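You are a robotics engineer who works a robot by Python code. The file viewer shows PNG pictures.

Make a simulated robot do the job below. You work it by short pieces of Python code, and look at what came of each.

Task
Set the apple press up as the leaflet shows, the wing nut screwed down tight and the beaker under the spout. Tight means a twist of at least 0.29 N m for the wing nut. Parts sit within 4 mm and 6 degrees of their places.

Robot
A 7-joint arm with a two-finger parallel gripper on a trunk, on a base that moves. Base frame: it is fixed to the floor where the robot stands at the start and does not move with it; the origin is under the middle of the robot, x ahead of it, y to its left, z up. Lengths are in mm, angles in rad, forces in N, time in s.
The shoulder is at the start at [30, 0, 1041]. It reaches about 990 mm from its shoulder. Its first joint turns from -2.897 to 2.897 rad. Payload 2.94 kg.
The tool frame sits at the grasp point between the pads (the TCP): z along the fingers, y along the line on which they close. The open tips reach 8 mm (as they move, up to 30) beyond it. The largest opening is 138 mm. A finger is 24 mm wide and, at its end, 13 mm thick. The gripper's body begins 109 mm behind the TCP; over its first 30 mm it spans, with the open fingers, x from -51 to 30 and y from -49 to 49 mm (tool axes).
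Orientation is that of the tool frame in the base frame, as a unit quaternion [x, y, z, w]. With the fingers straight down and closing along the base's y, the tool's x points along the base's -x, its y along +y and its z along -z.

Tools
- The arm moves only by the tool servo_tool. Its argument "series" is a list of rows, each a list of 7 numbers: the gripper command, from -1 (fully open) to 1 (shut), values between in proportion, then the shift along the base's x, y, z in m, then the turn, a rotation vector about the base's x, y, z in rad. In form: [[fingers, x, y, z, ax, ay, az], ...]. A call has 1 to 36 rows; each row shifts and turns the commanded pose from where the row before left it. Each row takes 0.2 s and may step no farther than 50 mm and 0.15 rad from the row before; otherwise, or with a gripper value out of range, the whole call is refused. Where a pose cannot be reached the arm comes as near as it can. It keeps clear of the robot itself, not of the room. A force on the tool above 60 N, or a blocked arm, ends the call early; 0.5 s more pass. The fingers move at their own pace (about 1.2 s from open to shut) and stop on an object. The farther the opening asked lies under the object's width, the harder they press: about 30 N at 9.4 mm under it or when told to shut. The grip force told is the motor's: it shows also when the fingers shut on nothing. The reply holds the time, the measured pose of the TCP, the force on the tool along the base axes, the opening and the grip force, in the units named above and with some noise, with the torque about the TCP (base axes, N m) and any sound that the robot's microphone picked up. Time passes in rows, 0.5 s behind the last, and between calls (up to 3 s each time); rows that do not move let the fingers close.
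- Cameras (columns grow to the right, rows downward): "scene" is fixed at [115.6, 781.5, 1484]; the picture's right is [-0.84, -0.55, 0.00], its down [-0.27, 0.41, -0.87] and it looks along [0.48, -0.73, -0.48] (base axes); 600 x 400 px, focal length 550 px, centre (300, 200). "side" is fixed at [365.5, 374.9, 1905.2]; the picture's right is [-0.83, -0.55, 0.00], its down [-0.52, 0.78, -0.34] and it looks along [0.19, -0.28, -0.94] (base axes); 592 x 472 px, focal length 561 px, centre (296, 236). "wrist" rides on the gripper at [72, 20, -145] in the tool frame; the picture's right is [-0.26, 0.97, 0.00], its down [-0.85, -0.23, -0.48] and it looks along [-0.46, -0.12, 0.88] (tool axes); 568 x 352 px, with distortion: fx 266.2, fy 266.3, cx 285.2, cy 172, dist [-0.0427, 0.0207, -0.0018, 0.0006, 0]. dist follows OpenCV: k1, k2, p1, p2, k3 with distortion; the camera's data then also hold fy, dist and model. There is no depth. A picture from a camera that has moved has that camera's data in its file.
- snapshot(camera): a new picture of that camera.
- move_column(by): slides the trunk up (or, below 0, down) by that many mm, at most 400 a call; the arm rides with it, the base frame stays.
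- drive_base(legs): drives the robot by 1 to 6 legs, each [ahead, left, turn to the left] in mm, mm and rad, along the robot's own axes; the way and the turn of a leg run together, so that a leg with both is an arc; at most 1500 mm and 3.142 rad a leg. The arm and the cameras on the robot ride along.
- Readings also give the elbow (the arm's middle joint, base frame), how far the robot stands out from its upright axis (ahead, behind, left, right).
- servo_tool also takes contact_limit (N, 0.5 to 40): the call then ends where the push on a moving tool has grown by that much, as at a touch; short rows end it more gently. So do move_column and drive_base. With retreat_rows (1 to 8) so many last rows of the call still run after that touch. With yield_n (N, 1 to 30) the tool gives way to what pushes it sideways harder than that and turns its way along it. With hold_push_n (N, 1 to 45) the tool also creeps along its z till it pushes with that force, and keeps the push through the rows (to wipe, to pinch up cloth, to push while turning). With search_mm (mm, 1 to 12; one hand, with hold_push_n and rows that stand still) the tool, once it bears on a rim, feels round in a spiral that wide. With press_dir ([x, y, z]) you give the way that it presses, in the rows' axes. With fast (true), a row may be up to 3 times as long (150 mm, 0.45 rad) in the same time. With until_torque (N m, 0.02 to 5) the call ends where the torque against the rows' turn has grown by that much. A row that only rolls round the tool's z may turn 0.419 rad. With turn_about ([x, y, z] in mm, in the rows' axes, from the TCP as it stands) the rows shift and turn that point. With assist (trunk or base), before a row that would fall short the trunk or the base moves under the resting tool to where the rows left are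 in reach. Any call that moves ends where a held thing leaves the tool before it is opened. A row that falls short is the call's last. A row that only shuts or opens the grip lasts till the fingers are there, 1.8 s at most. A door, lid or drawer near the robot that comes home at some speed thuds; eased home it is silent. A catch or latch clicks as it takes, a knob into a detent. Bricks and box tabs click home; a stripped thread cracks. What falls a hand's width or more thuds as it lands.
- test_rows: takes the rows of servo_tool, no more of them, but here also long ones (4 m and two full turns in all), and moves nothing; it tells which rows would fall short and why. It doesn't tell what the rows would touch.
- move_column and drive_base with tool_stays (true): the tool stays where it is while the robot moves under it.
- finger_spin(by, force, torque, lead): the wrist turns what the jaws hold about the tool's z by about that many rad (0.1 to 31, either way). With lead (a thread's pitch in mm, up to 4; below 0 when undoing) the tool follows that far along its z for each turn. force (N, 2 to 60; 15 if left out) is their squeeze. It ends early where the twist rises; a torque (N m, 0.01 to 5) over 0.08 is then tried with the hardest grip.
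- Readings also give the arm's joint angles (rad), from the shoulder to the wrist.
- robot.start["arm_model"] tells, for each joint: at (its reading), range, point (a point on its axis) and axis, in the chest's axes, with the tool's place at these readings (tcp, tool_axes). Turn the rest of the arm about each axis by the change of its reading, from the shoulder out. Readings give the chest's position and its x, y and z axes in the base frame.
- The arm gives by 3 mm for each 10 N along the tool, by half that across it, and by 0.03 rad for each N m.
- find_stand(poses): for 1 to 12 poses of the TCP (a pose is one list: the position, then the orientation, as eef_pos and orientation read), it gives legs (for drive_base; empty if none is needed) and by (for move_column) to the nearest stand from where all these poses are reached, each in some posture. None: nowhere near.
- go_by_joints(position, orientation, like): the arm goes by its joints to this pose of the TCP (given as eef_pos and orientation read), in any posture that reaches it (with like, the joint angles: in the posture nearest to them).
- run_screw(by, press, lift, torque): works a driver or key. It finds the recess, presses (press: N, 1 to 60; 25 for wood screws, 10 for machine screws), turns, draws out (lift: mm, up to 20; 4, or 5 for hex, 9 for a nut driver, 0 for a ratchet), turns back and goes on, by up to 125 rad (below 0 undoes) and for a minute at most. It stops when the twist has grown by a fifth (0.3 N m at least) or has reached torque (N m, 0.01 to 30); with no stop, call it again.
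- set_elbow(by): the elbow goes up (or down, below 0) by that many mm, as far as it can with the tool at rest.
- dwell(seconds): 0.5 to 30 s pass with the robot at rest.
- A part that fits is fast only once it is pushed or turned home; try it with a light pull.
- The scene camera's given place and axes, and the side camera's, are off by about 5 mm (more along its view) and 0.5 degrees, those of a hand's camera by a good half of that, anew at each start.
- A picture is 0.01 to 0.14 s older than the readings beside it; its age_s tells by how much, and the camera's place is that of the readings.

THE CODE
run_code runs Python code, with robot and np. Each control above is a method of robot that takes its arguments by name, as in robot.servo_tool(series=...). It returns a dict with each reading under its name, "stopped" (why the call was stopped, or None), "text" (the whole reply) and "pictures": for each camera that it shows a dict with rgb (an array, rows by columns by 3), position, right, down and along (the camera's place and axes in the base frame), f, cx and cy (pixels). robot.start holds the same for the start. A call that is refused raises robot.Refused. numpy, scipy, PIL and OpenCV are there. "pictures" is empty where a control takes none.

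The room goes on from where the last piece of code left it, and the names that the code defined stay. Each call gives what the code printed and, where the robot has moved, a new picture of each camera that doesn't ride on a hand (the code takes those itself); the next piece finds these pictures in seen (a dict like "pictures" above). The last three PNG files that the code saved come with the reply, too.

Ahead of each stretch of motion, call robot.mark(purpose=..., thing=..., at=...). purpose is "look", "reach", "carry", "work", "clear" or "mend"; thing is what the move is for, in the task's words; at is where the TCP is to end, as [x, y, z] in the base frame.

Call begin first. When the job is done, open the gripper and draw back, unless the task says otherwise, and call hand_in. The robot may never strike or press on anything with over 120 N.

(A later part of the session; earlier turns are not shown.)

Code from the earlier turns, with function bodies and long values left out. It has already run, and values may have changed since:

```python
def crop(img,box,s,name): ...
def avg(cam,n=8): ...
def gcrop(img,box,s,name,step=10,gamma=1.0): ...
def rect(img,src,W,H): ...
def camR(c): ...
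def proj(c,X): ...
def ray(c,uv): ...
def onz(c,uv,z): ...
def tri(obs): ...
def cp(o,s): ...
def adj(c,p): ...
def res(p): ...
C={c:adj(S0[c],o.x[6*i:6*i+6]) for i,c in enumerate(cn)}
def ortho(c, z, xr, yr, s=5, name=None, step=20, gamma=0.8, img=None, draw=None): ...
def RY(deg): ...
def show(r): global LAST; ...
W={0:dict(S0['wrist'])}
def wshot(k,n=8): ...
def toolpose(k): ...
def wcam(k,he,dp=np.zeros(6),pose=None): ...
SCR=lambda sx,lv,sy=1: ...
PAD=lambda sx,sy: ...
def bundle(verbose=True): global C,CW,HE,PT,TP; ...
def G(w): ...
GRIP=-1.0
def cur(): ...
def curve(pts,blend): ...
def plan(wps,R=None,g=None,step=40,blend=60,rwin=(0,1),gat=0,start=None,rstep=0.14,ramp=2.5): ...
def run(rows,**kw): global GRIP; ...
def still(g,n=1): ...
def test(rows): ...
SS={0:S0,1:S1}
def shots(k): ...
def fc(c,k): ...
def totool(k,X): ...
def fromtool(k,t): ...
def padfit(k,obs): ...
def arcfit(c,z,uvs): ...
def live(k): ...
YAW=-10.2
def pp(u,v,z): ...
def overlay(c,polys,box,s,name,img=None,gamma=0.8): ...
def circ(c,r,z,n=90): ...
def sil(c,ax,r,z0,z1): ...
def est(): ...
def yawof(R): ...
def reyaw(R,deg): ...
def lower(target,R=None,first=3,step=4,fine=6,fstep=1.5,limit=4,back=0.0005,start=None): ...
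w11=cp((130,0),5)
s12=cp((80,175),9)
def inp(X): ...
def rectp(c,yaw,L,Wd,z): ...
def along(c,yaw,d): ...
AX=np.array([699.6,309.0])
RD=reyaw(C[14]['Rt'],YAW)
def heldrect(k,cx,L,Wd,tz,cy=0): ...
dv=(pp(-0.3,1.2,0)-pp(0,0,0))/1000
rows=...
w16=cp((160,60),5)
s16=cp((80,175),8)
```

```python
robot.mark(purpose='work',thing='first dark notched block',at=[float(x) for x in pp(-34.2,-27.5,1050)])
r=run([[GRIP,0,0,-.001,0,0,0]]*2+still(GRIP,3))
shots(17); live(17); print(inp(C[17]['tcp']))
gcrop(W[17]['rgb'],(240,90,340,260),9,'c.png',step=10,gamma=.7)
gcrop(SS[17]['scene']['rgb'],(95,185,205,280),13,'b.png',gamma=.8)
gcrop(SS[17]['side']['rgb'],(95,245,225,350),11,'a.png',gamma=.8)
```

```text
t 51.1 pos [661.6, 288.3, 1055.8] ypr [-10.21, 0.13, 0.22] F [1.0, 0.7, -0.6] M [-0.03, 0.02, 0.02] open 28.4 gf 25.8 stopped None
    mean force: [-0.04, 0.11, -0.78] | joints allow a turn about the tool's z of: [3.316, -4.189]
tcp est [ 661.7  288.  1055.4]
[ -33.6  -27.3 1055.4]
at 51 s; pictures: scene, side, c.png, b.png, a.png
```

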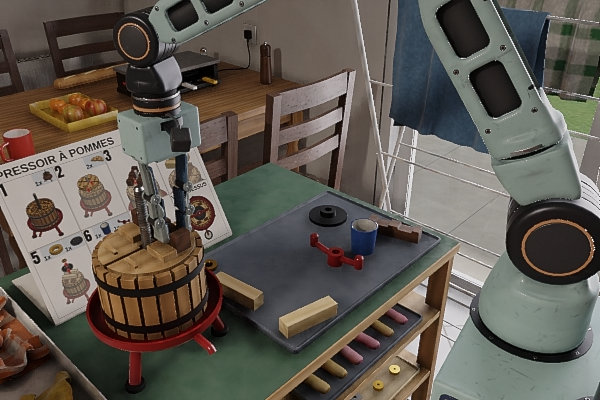

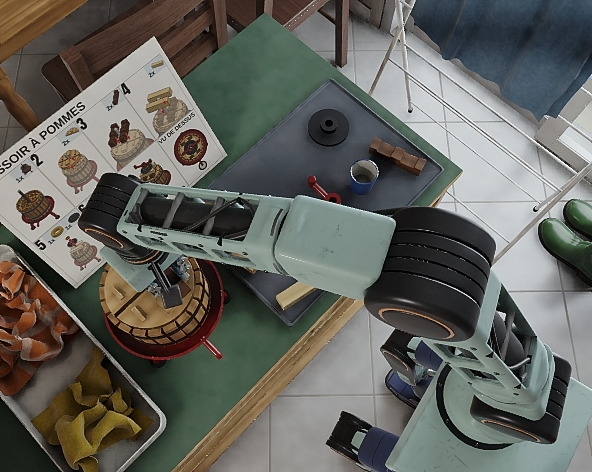

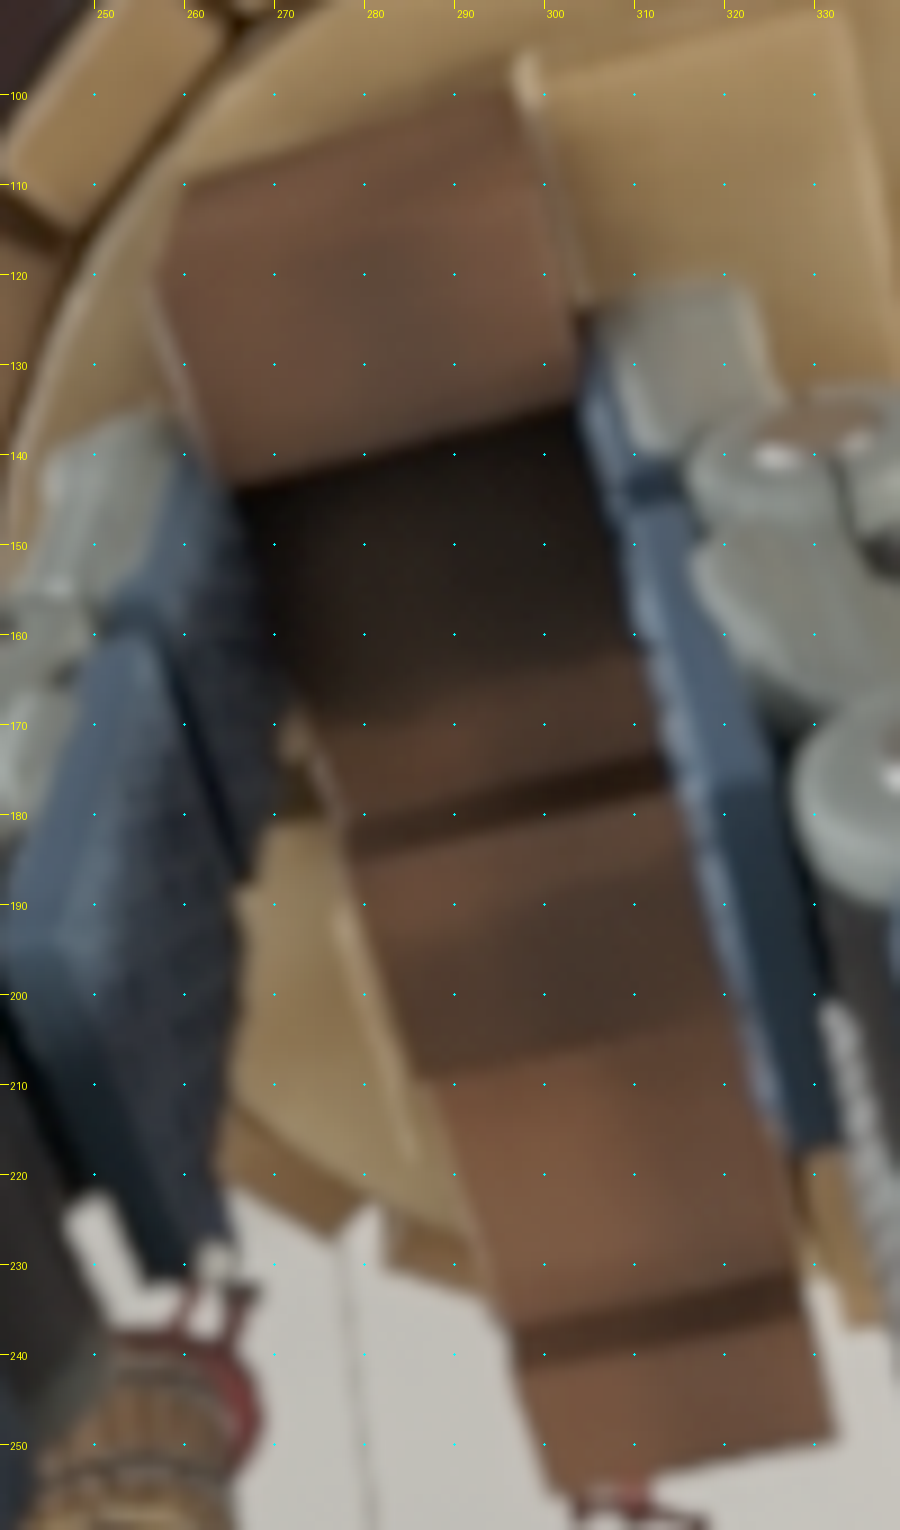

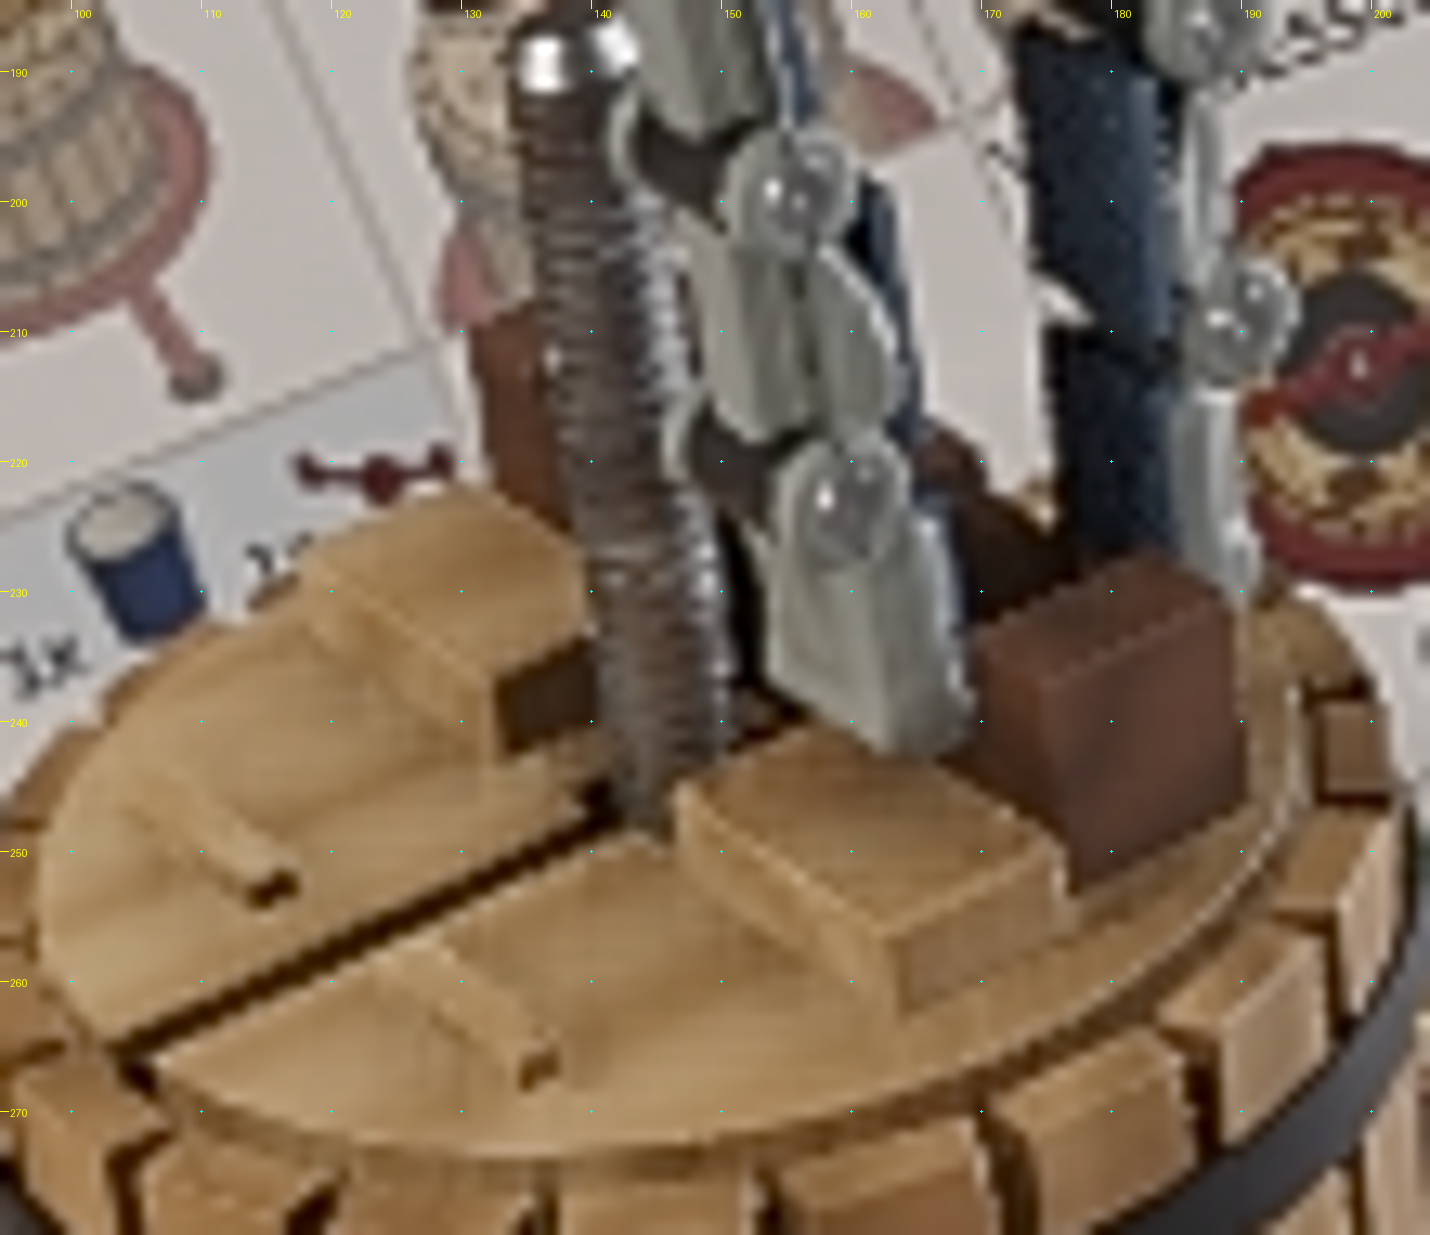

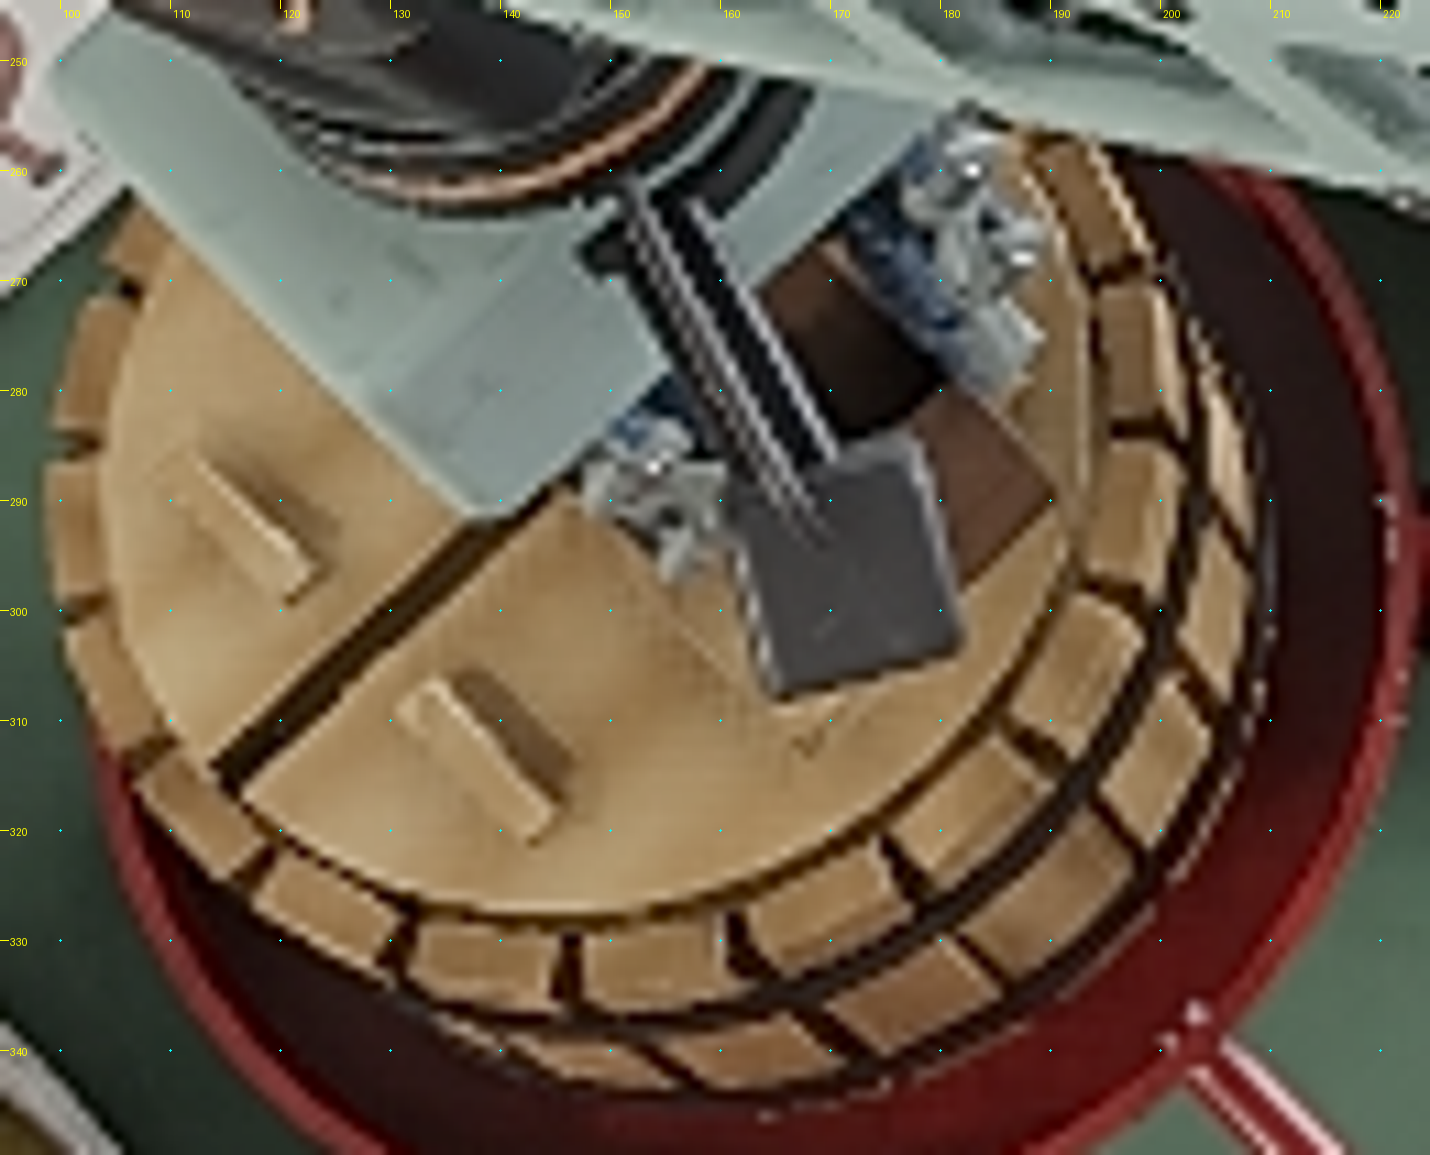

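```python
robot.mark(purpose='carry',thing='first dark notched block',at=[float(x) for x in pp(-34.2,-27.5,1050)])
r=run([[GRIP,0,0,-.0015,0,0,0]]*4+still(GRIP,2))
shots(17); live(17); print(inp(C[17]['tcp']))
overlay(C[17],[rectp(pp(0,-27.5,0),YAW,120,28,1034.3),rectp(pp(-40,0,0),YAW,44,25,1018),circ(AX,5,1108)],(160,60,440,310),5,'a.png')
gcrop(SS[17]['scene']['rgb'],(95,185,205,280),10,'b.png',gamma=.8)
```

```text
t 52.4 pos [660.4, 288.2, 1052.6] ypr [-10.1, 0.36, 0.2] F [-2.1, -2.0, 4.3] M [-0.01, 0.13, 0.0] open 28.4 gf 25.5 stopped None
    mean force: [-1.38, -1.11, 3.69] | joints allow a turn about the tool's z of: [3.316, -4.189]
tcp est [ 660.4  288.  1052. ]
[ -34.9  -27.6 1052. ]
at 52 s; pictures: scene, side, a.png, b.png
```

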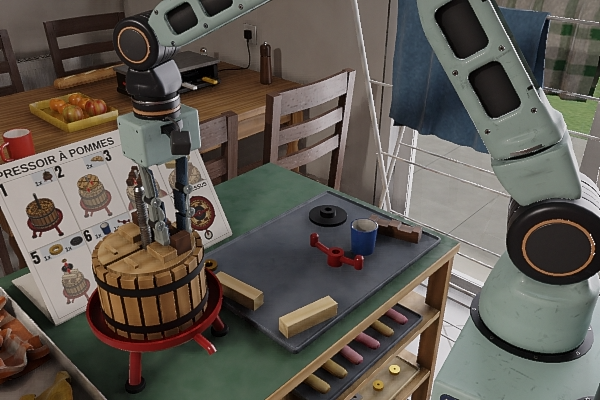

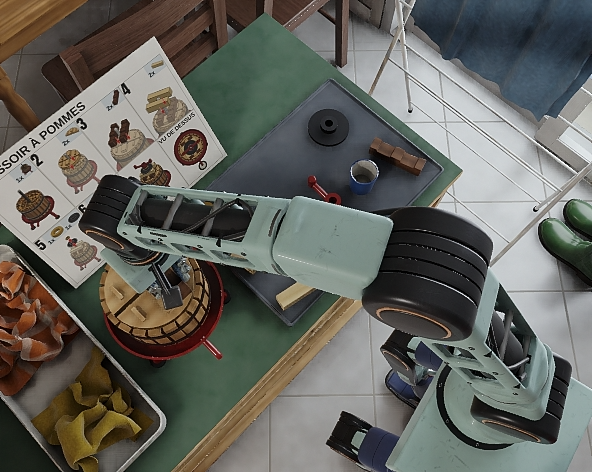

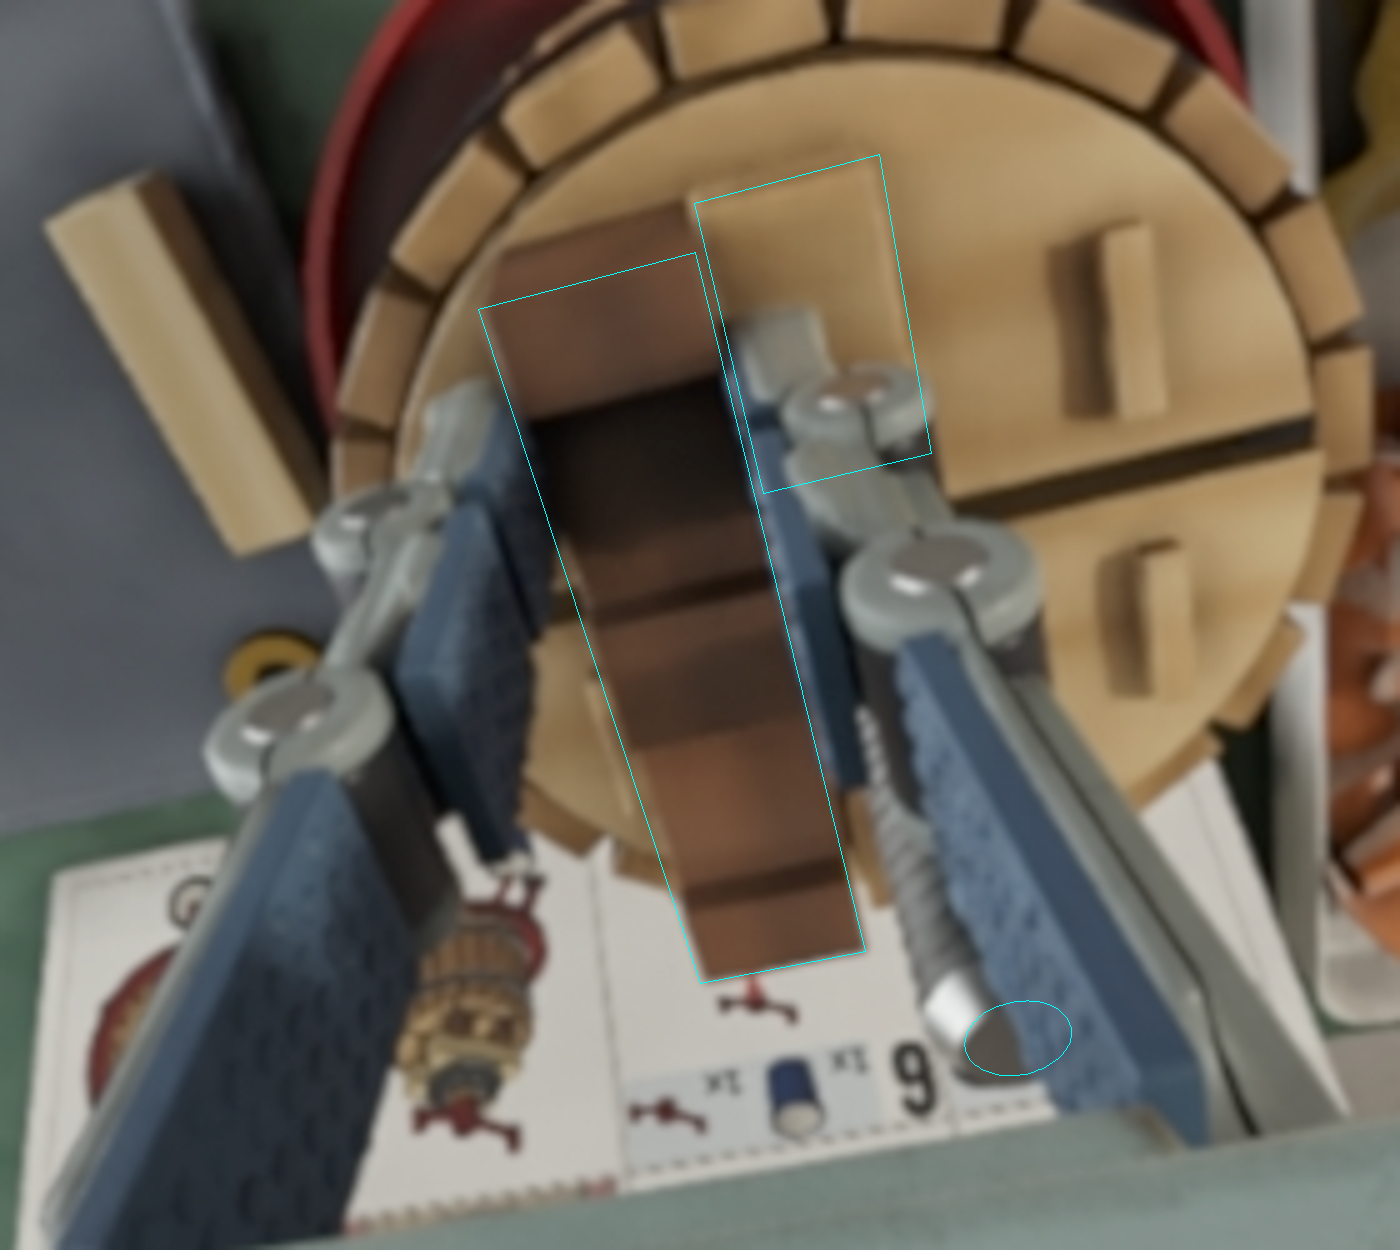

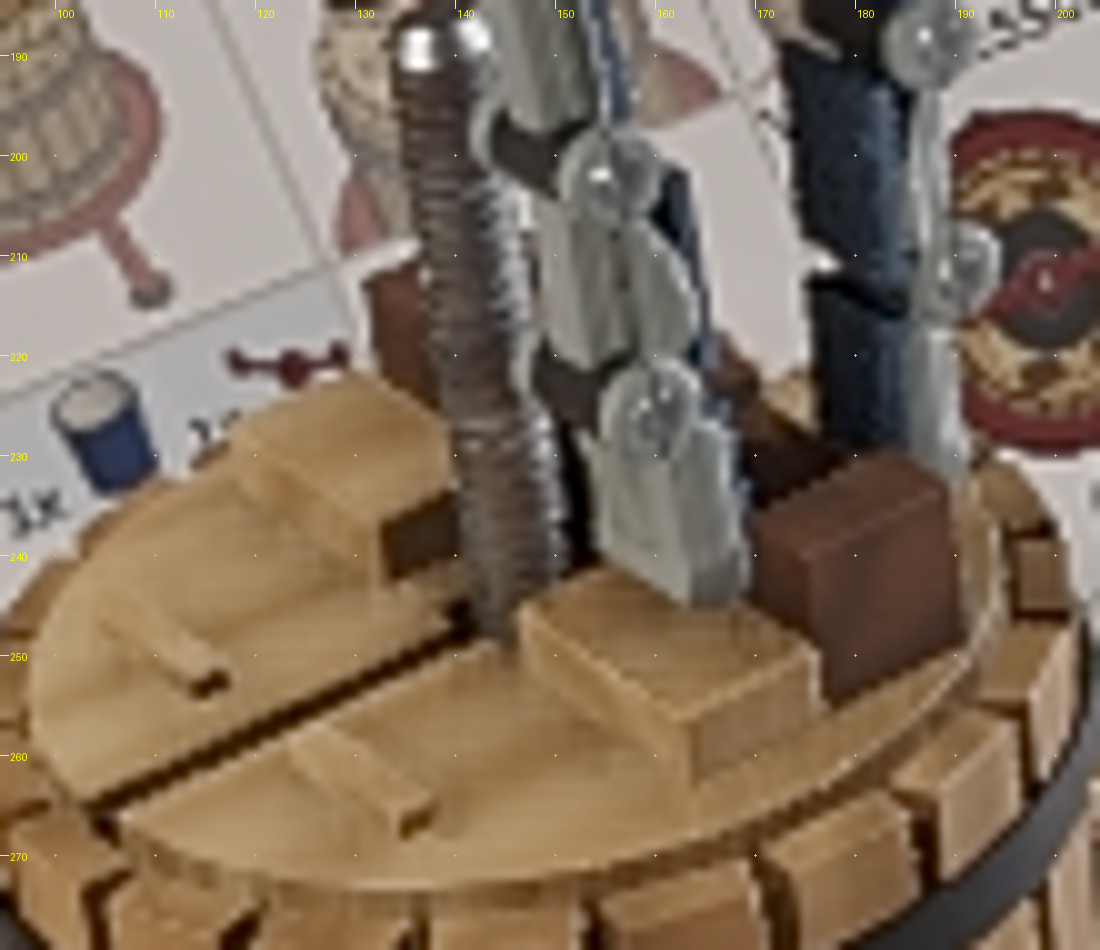

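```python
D2=np.array([499.6,-221.6,838.5]); yD2=4.9
g2=along(D2,yD2,-35)
robot.mark(purpose='clear',thing='first dark notched block',at=[float(x) for x in pp(-37,-28,1095)])
r=run(still(G(42)))
robot.mark(purpose='reach',thing='second dark notched block',at=[float(g2[0]),float(g2[1]),855])
rows=plan([pp(-37,-28,1125),(*g2,985),(*g2,888)],RY(yD2),G(45),blend=[45,65],step=44,gat=.3,rwin=(.15,.9))
if 'every row' in test(rows):
    r=run(rows); shots(18); live(18)
    overlay(C[18],[rectp(D2,yD2,120,28,838.5)],(160,40,480,290),5,'a.png')
    ortho(fc('side',18),1035,(600,800),(210,410),6,'b.png',draw=[rectp(pp(0,-27.5,0),YAW,120,28,0)])
    overlay(fc('scene',18),[rectp(pp(0,-27.5,0),YAW,120,28,1035)],(95,185,205,280),10,'c.png')
```

```text
t 53.4 pos [660.5, 288.2, 1052.6] ypr [-10.1, 0.36, 0.2] F [-0.6, 1.0, -0.1] M [-0.01, 0.01, 0.01] open 42.3 gf 0.0 stopped None
    mean force: [-0.04, -0.21, 0.2] | joints allow a turn about the tool's z of: [3.316, -4.189]
18 rows: every row is in reach
t 57.5 pos [464.9, -224.0, 885.6] ypr [5.04, -0.58, 0.09] F [0.1, 0.8, 0.4] M [0.0, -0.01, -0.02] open 45.1 gf 0.0 stopped None
    joints allow a turn about the tool's z of: [4.887, -2.793]
tcp est [ 464.8 -225.   885.7]
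at 57 s; pictures: scene, side, a.png, b.png, c.png
```

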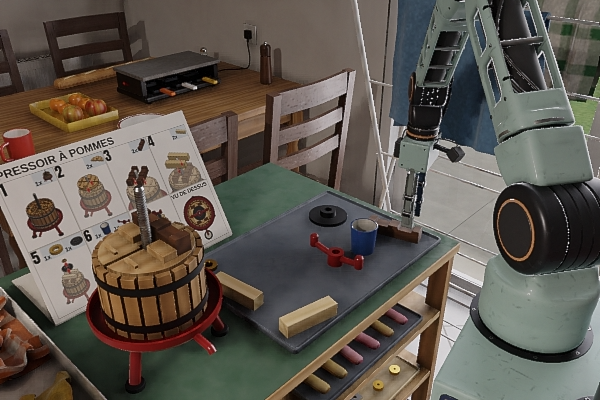

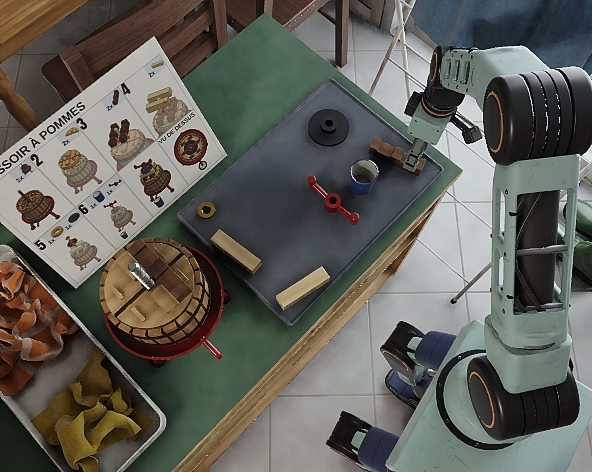

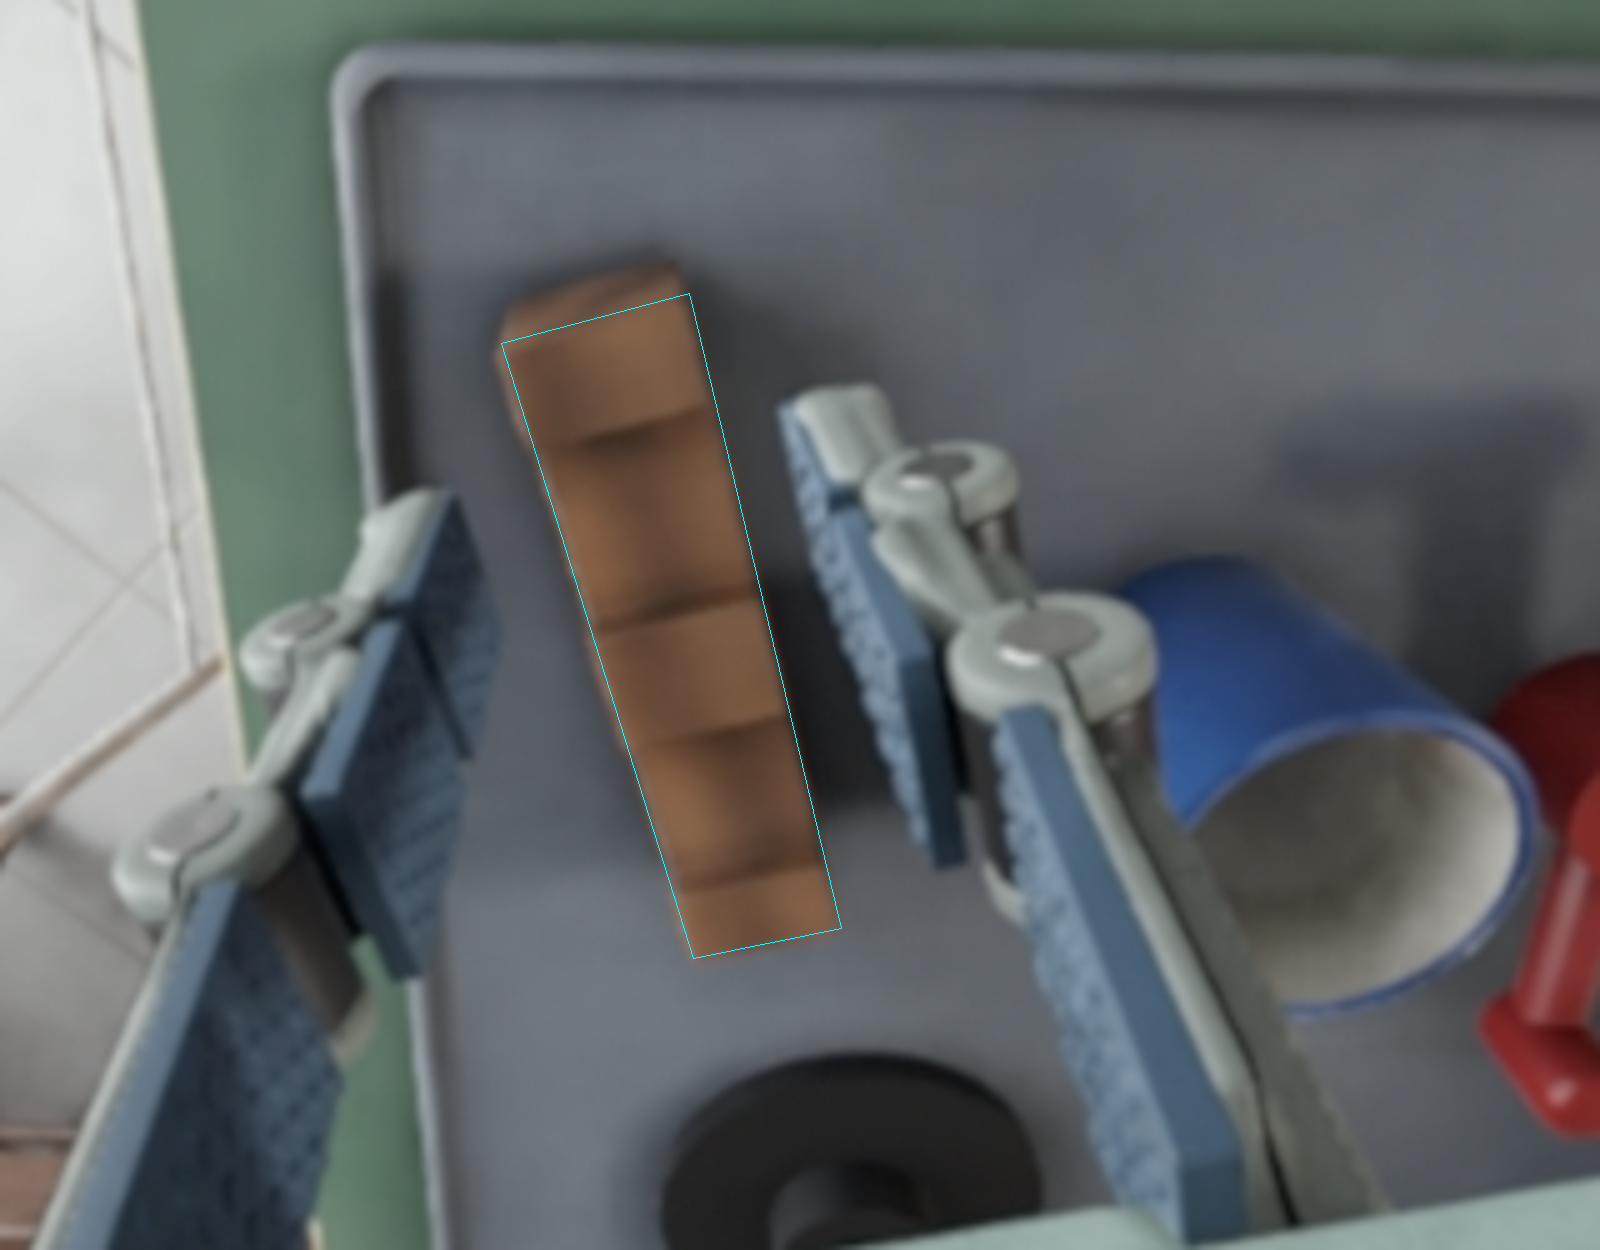

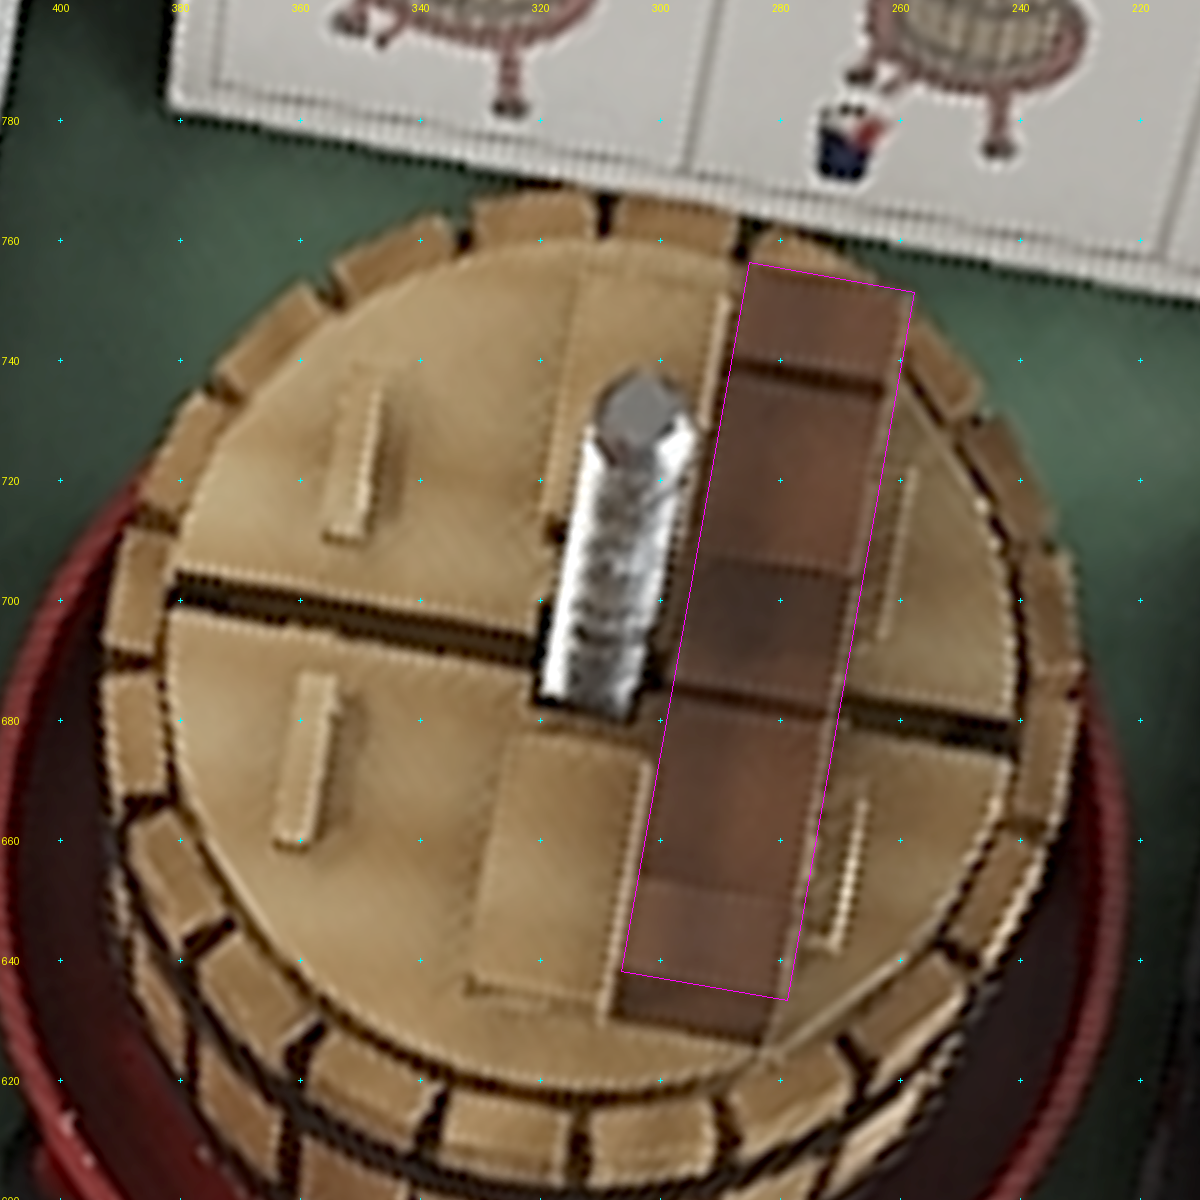

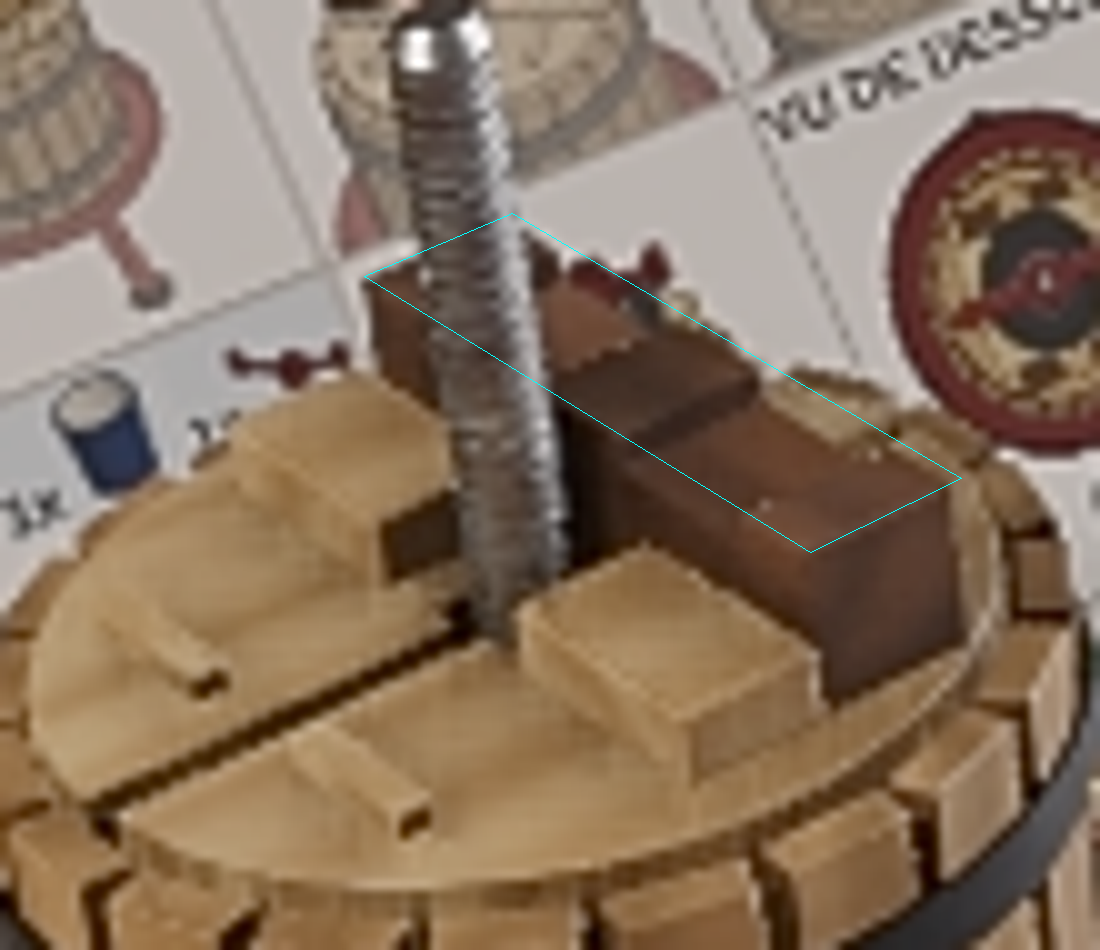

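```python
D2=np.array([499.8,-222.2,838.5]); g2=along(D2,yD2,-34.5)
r=run(plan([(*g2,855)],RY(yD2),step=15,start=toolpose(18)))
assert abs(r['eef_pos'][2]-855)<2 and abs(r['force'][2])<4
r=run(still(G(31))+still(G(19)))
shots(19); live(19)
assert 26<r['opening']<30
robot.mark(purpose='carry',thing='second dark notched block',at=[float(x) for x in pp(-34.5,28.5,1052)])
RD=reyaw(C[19]['Rt'],YAW)
rows=plan([(g2[0],g2[1]+2,975),pp(-135,-90,1095),pp(-125,33,1095),pp(-34.5,29.5,1076)],RD,blend=[55,60,45],step=42,rwin=(.15,.7))
if 'every row' in test(rows):
    r=run(rows); shots(20); live(20); print(inp(C[20]['tcp']))
    overlay(C[20],[heldrect(20,-34.5,120,28,C[19]['tcp'][2]-838.6),rectp(pp(-40,0,0),YAW,44,25,1018),rectp(pp(40,1,0),YAW,44,25,1018),rectp(pp(0,-27.5,0),YAW,120,28,1034.5),circ(AX,5,1108)],(150,60,430,310),6,'a.png')
    gcrop(SS[20]['scene']['rgb'],(80,175,230,300),7,'b.png',gamma=0.8)
```

```text
t 58.7 pos [465.3, -224.0, 853.3] ypr [4.59, 0.22, 0.35] F [0.3, -0.5, 0.4] M [-0.01, -0.03, 0.01] open 45.1 gf 0.1 stopped None
    joints allow a turn about the tool's z of: [4.887, -2.793]
t 59.6 pos [465.2, -224.0, 853.3] ypr [4.59, 0.22, 0.24] F [-0.5, 0.0, -0.2] M [-0.01, -0.01, -0.02] open 28.2 gf 24.1 stopped None
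    mean force: [0.03, -0.24, 0.14] | joints allow a turn about the tool's z of: [4.887, -2.793]
tcp est [ 466.  -224.   853.7]
22 rows: every row is in reach
t 64.5 pos [671.0, 343.3, 1077.0] ypr [-10.1, 0.33, -0.14] F [0.1, -0.6, -0.6] M [0.01, -0.04, -0.02] open 28.2 gf 24.1 stopped None
    joints allow a turn about the tool's z of: [3.142, -4.189]
tcp est [ 671.5  343.4 1077.1]
[ -33.7   28.9 1077.1]
at 64 s; pictures: scene, side, a.png, b.png
```

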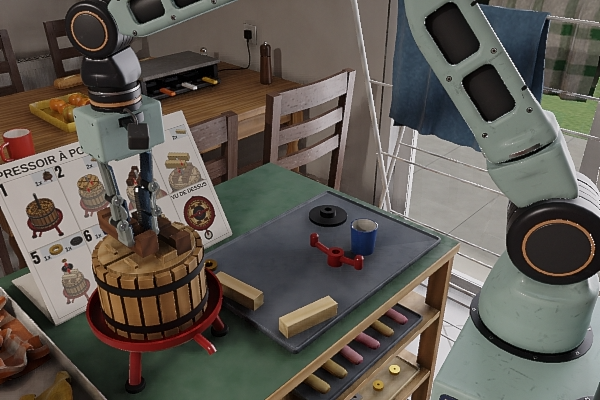

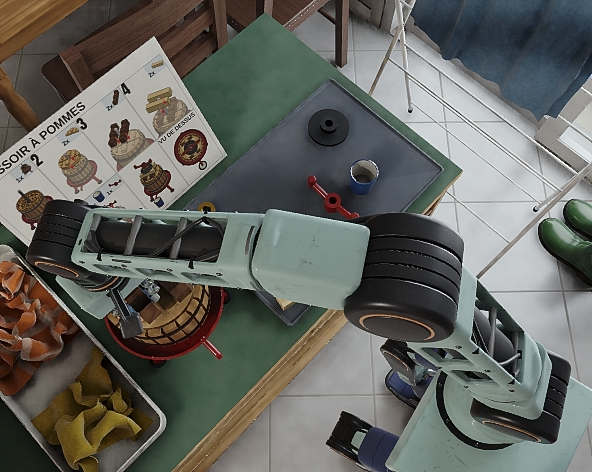

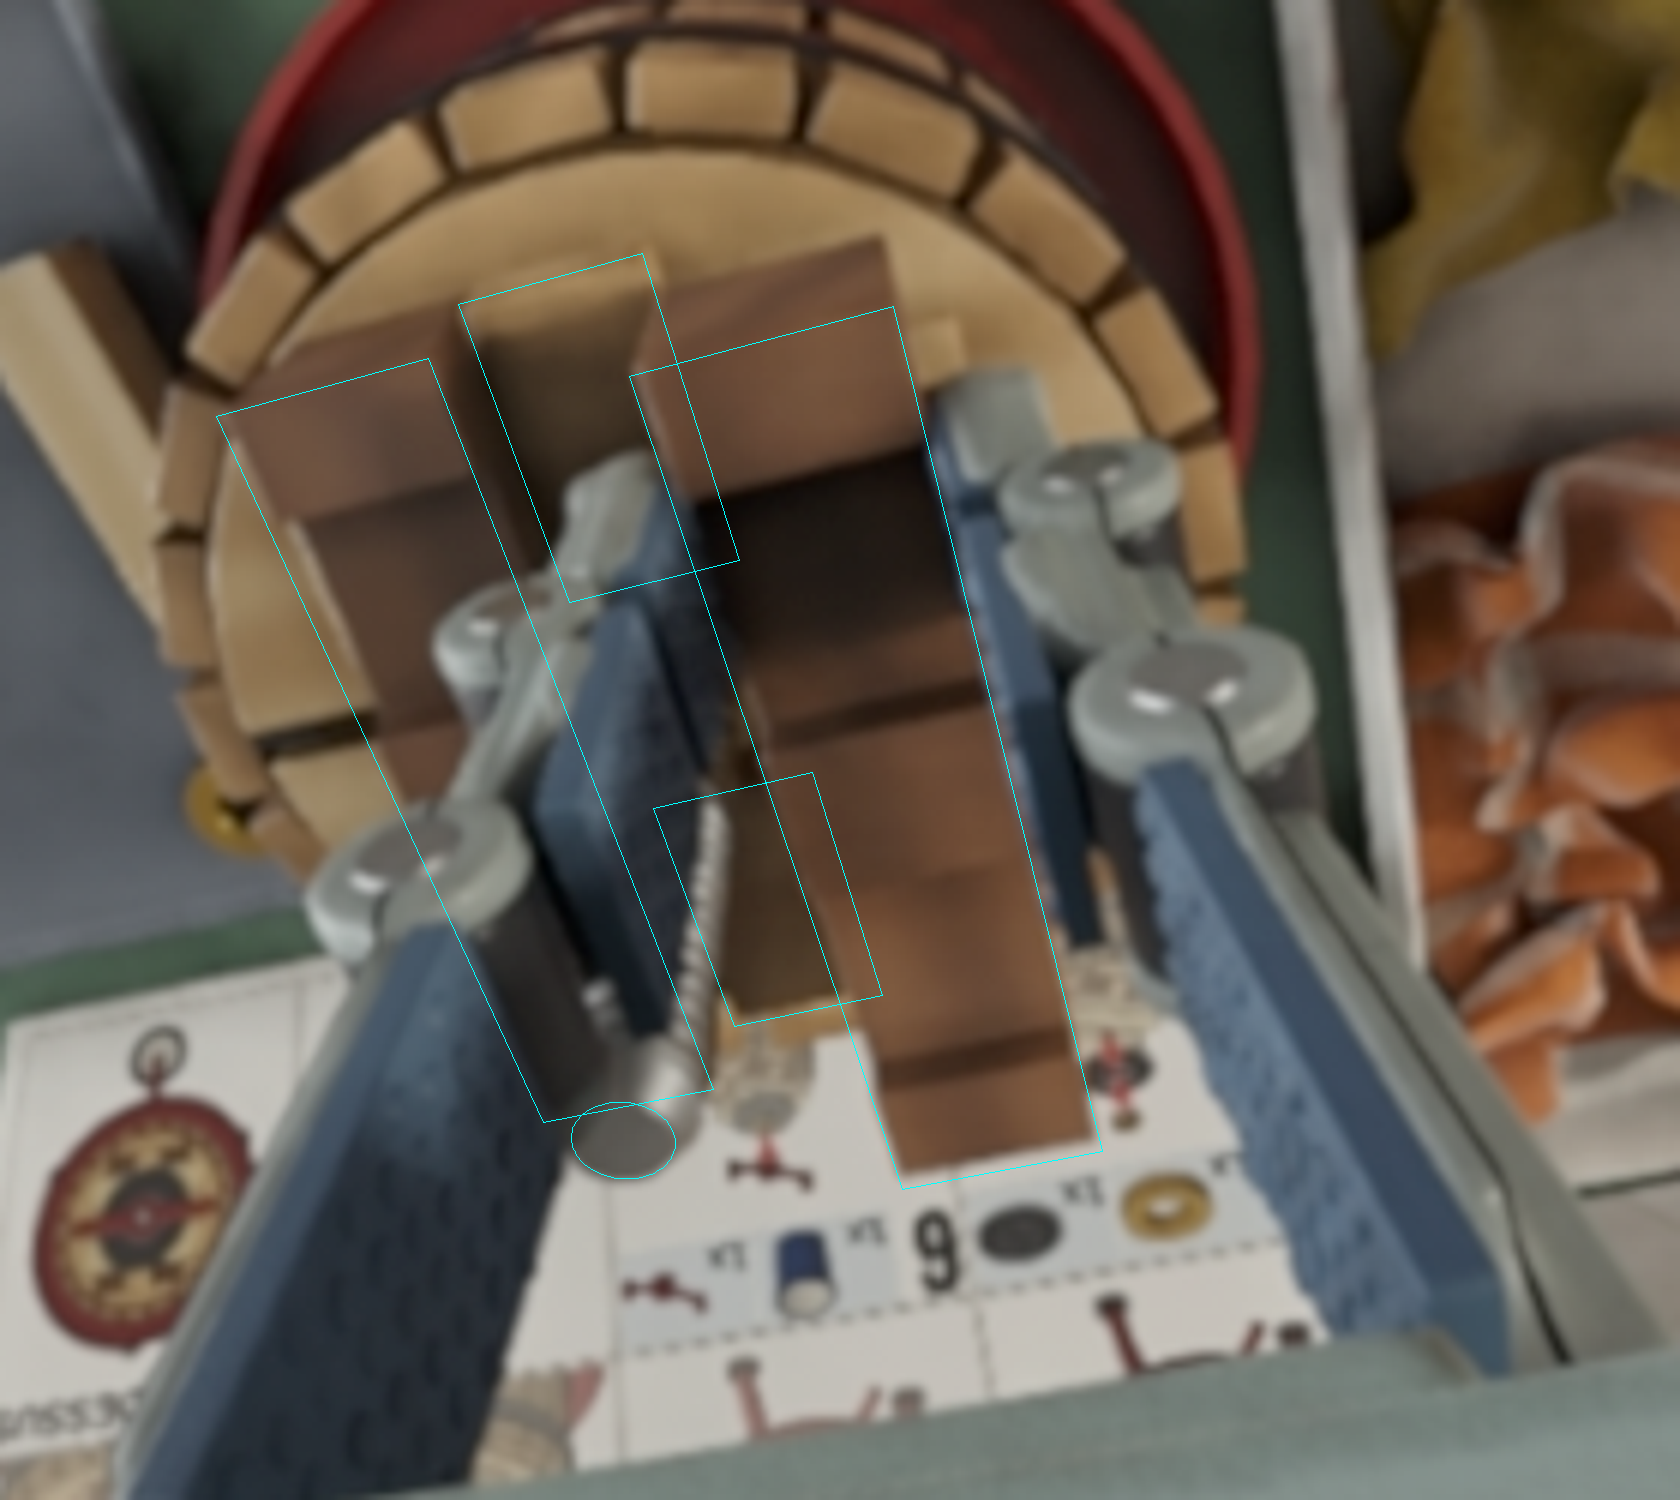

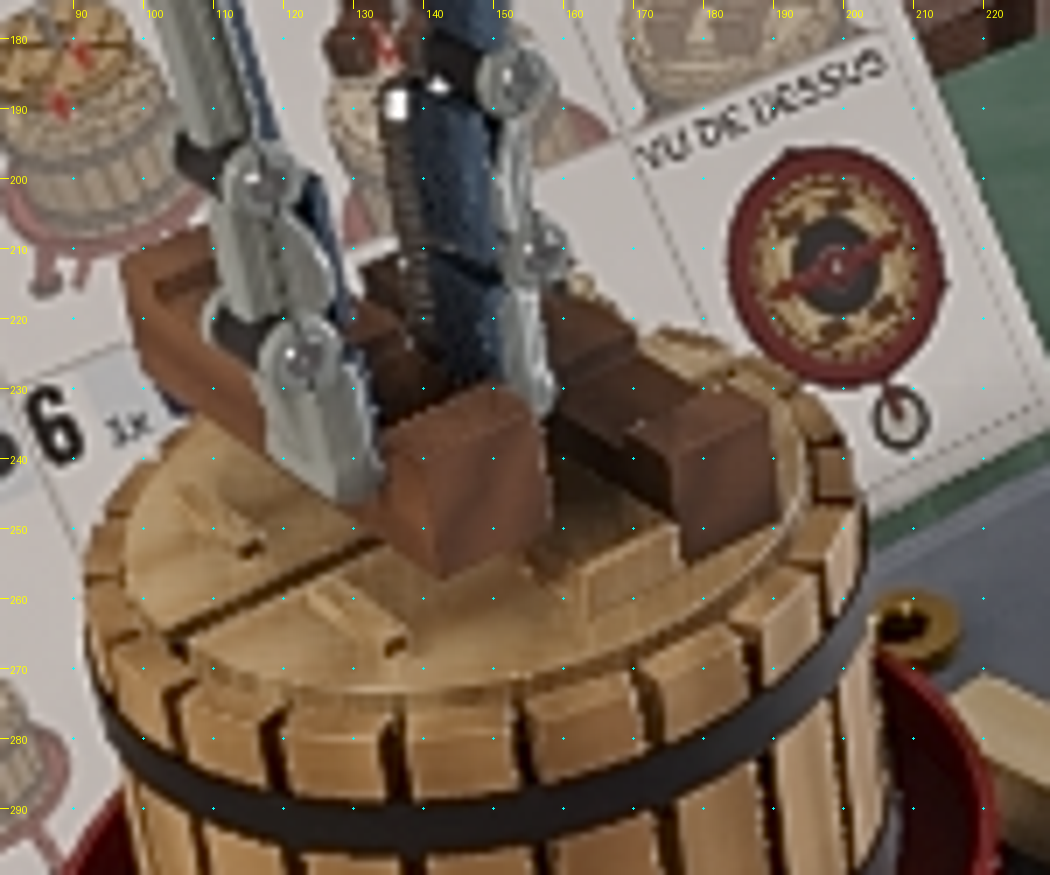

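```python
def setdown(target,R=None,first=3,step=4,fine=5,fstep=1.7,limit=9,start=None):
    p,Rt=est() if start is None else start
    d=np.array(target)-p; rv=np.zeros(3) if R is None else (R*Rt.inv()).as_rotvec()
    rows=[[GRIP,d[0]/1000,d[1]/1000,-first/1000,*rv]]; rest=-d[2]-first
    n=int(np.ceil(max(rest-fine,0)/step))
    rows+=[[GRIP,0,0,-(rest-fine)/n/1000,0,0,0]]*n if n else []
    f=min(fine,rest); m=int(np.ceil(f/fstep)); rows+=[[GRIP,0,0,-f/m/1000,0,0,0]]*m
    return run([[float(v) for v in x] for x in rows]+still(GRIP,2),contact_limit=limit)
r=setdown(pp(-34.0,28.9,1049.3),RD,start=toolpose(20))
shots(21); live(21); print(inp(C[21]['tcp']))
overlay(C[21],[rectp(pp(0,28,0),YAW,120,28,1034.5),rectp(pp(0,-27.5,0),YAW,120,28,1034.5),circ(AX,5,1108)],(150,60,430,310),5,'a.png')
overlay(fc('scene',21),[rectp(pp(0,28,0),YAW,120,28,1034.5)],(85,185,205,280),10,'b.png')
```

```text
t 66.7 pos [671.5, 342.3, 1057.6] ypr [-9.98, -0.08, 0.35] F [0.6, -0.8, 0.9] M [-0.01, 0.02, -0.01] open 28.2 gf 24.4 stopped stopped in row 9: the force on the tool changed by as much as was asked; the commanded pose now lies on the row's line, as far along as the tool got
    joints allow a turn about the tool's z of: [3.142, -4.189] | stopped in row 9: the force on the tool changed by as much as was asked; the commanded pose now lies on the row's line, as far along as the tool got
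tcp est [ 671.3  342.5 1057.5]
[ -33.8   27.9 1057.5]
at 67 s; pictures: scene, side, a.png, b.png
```

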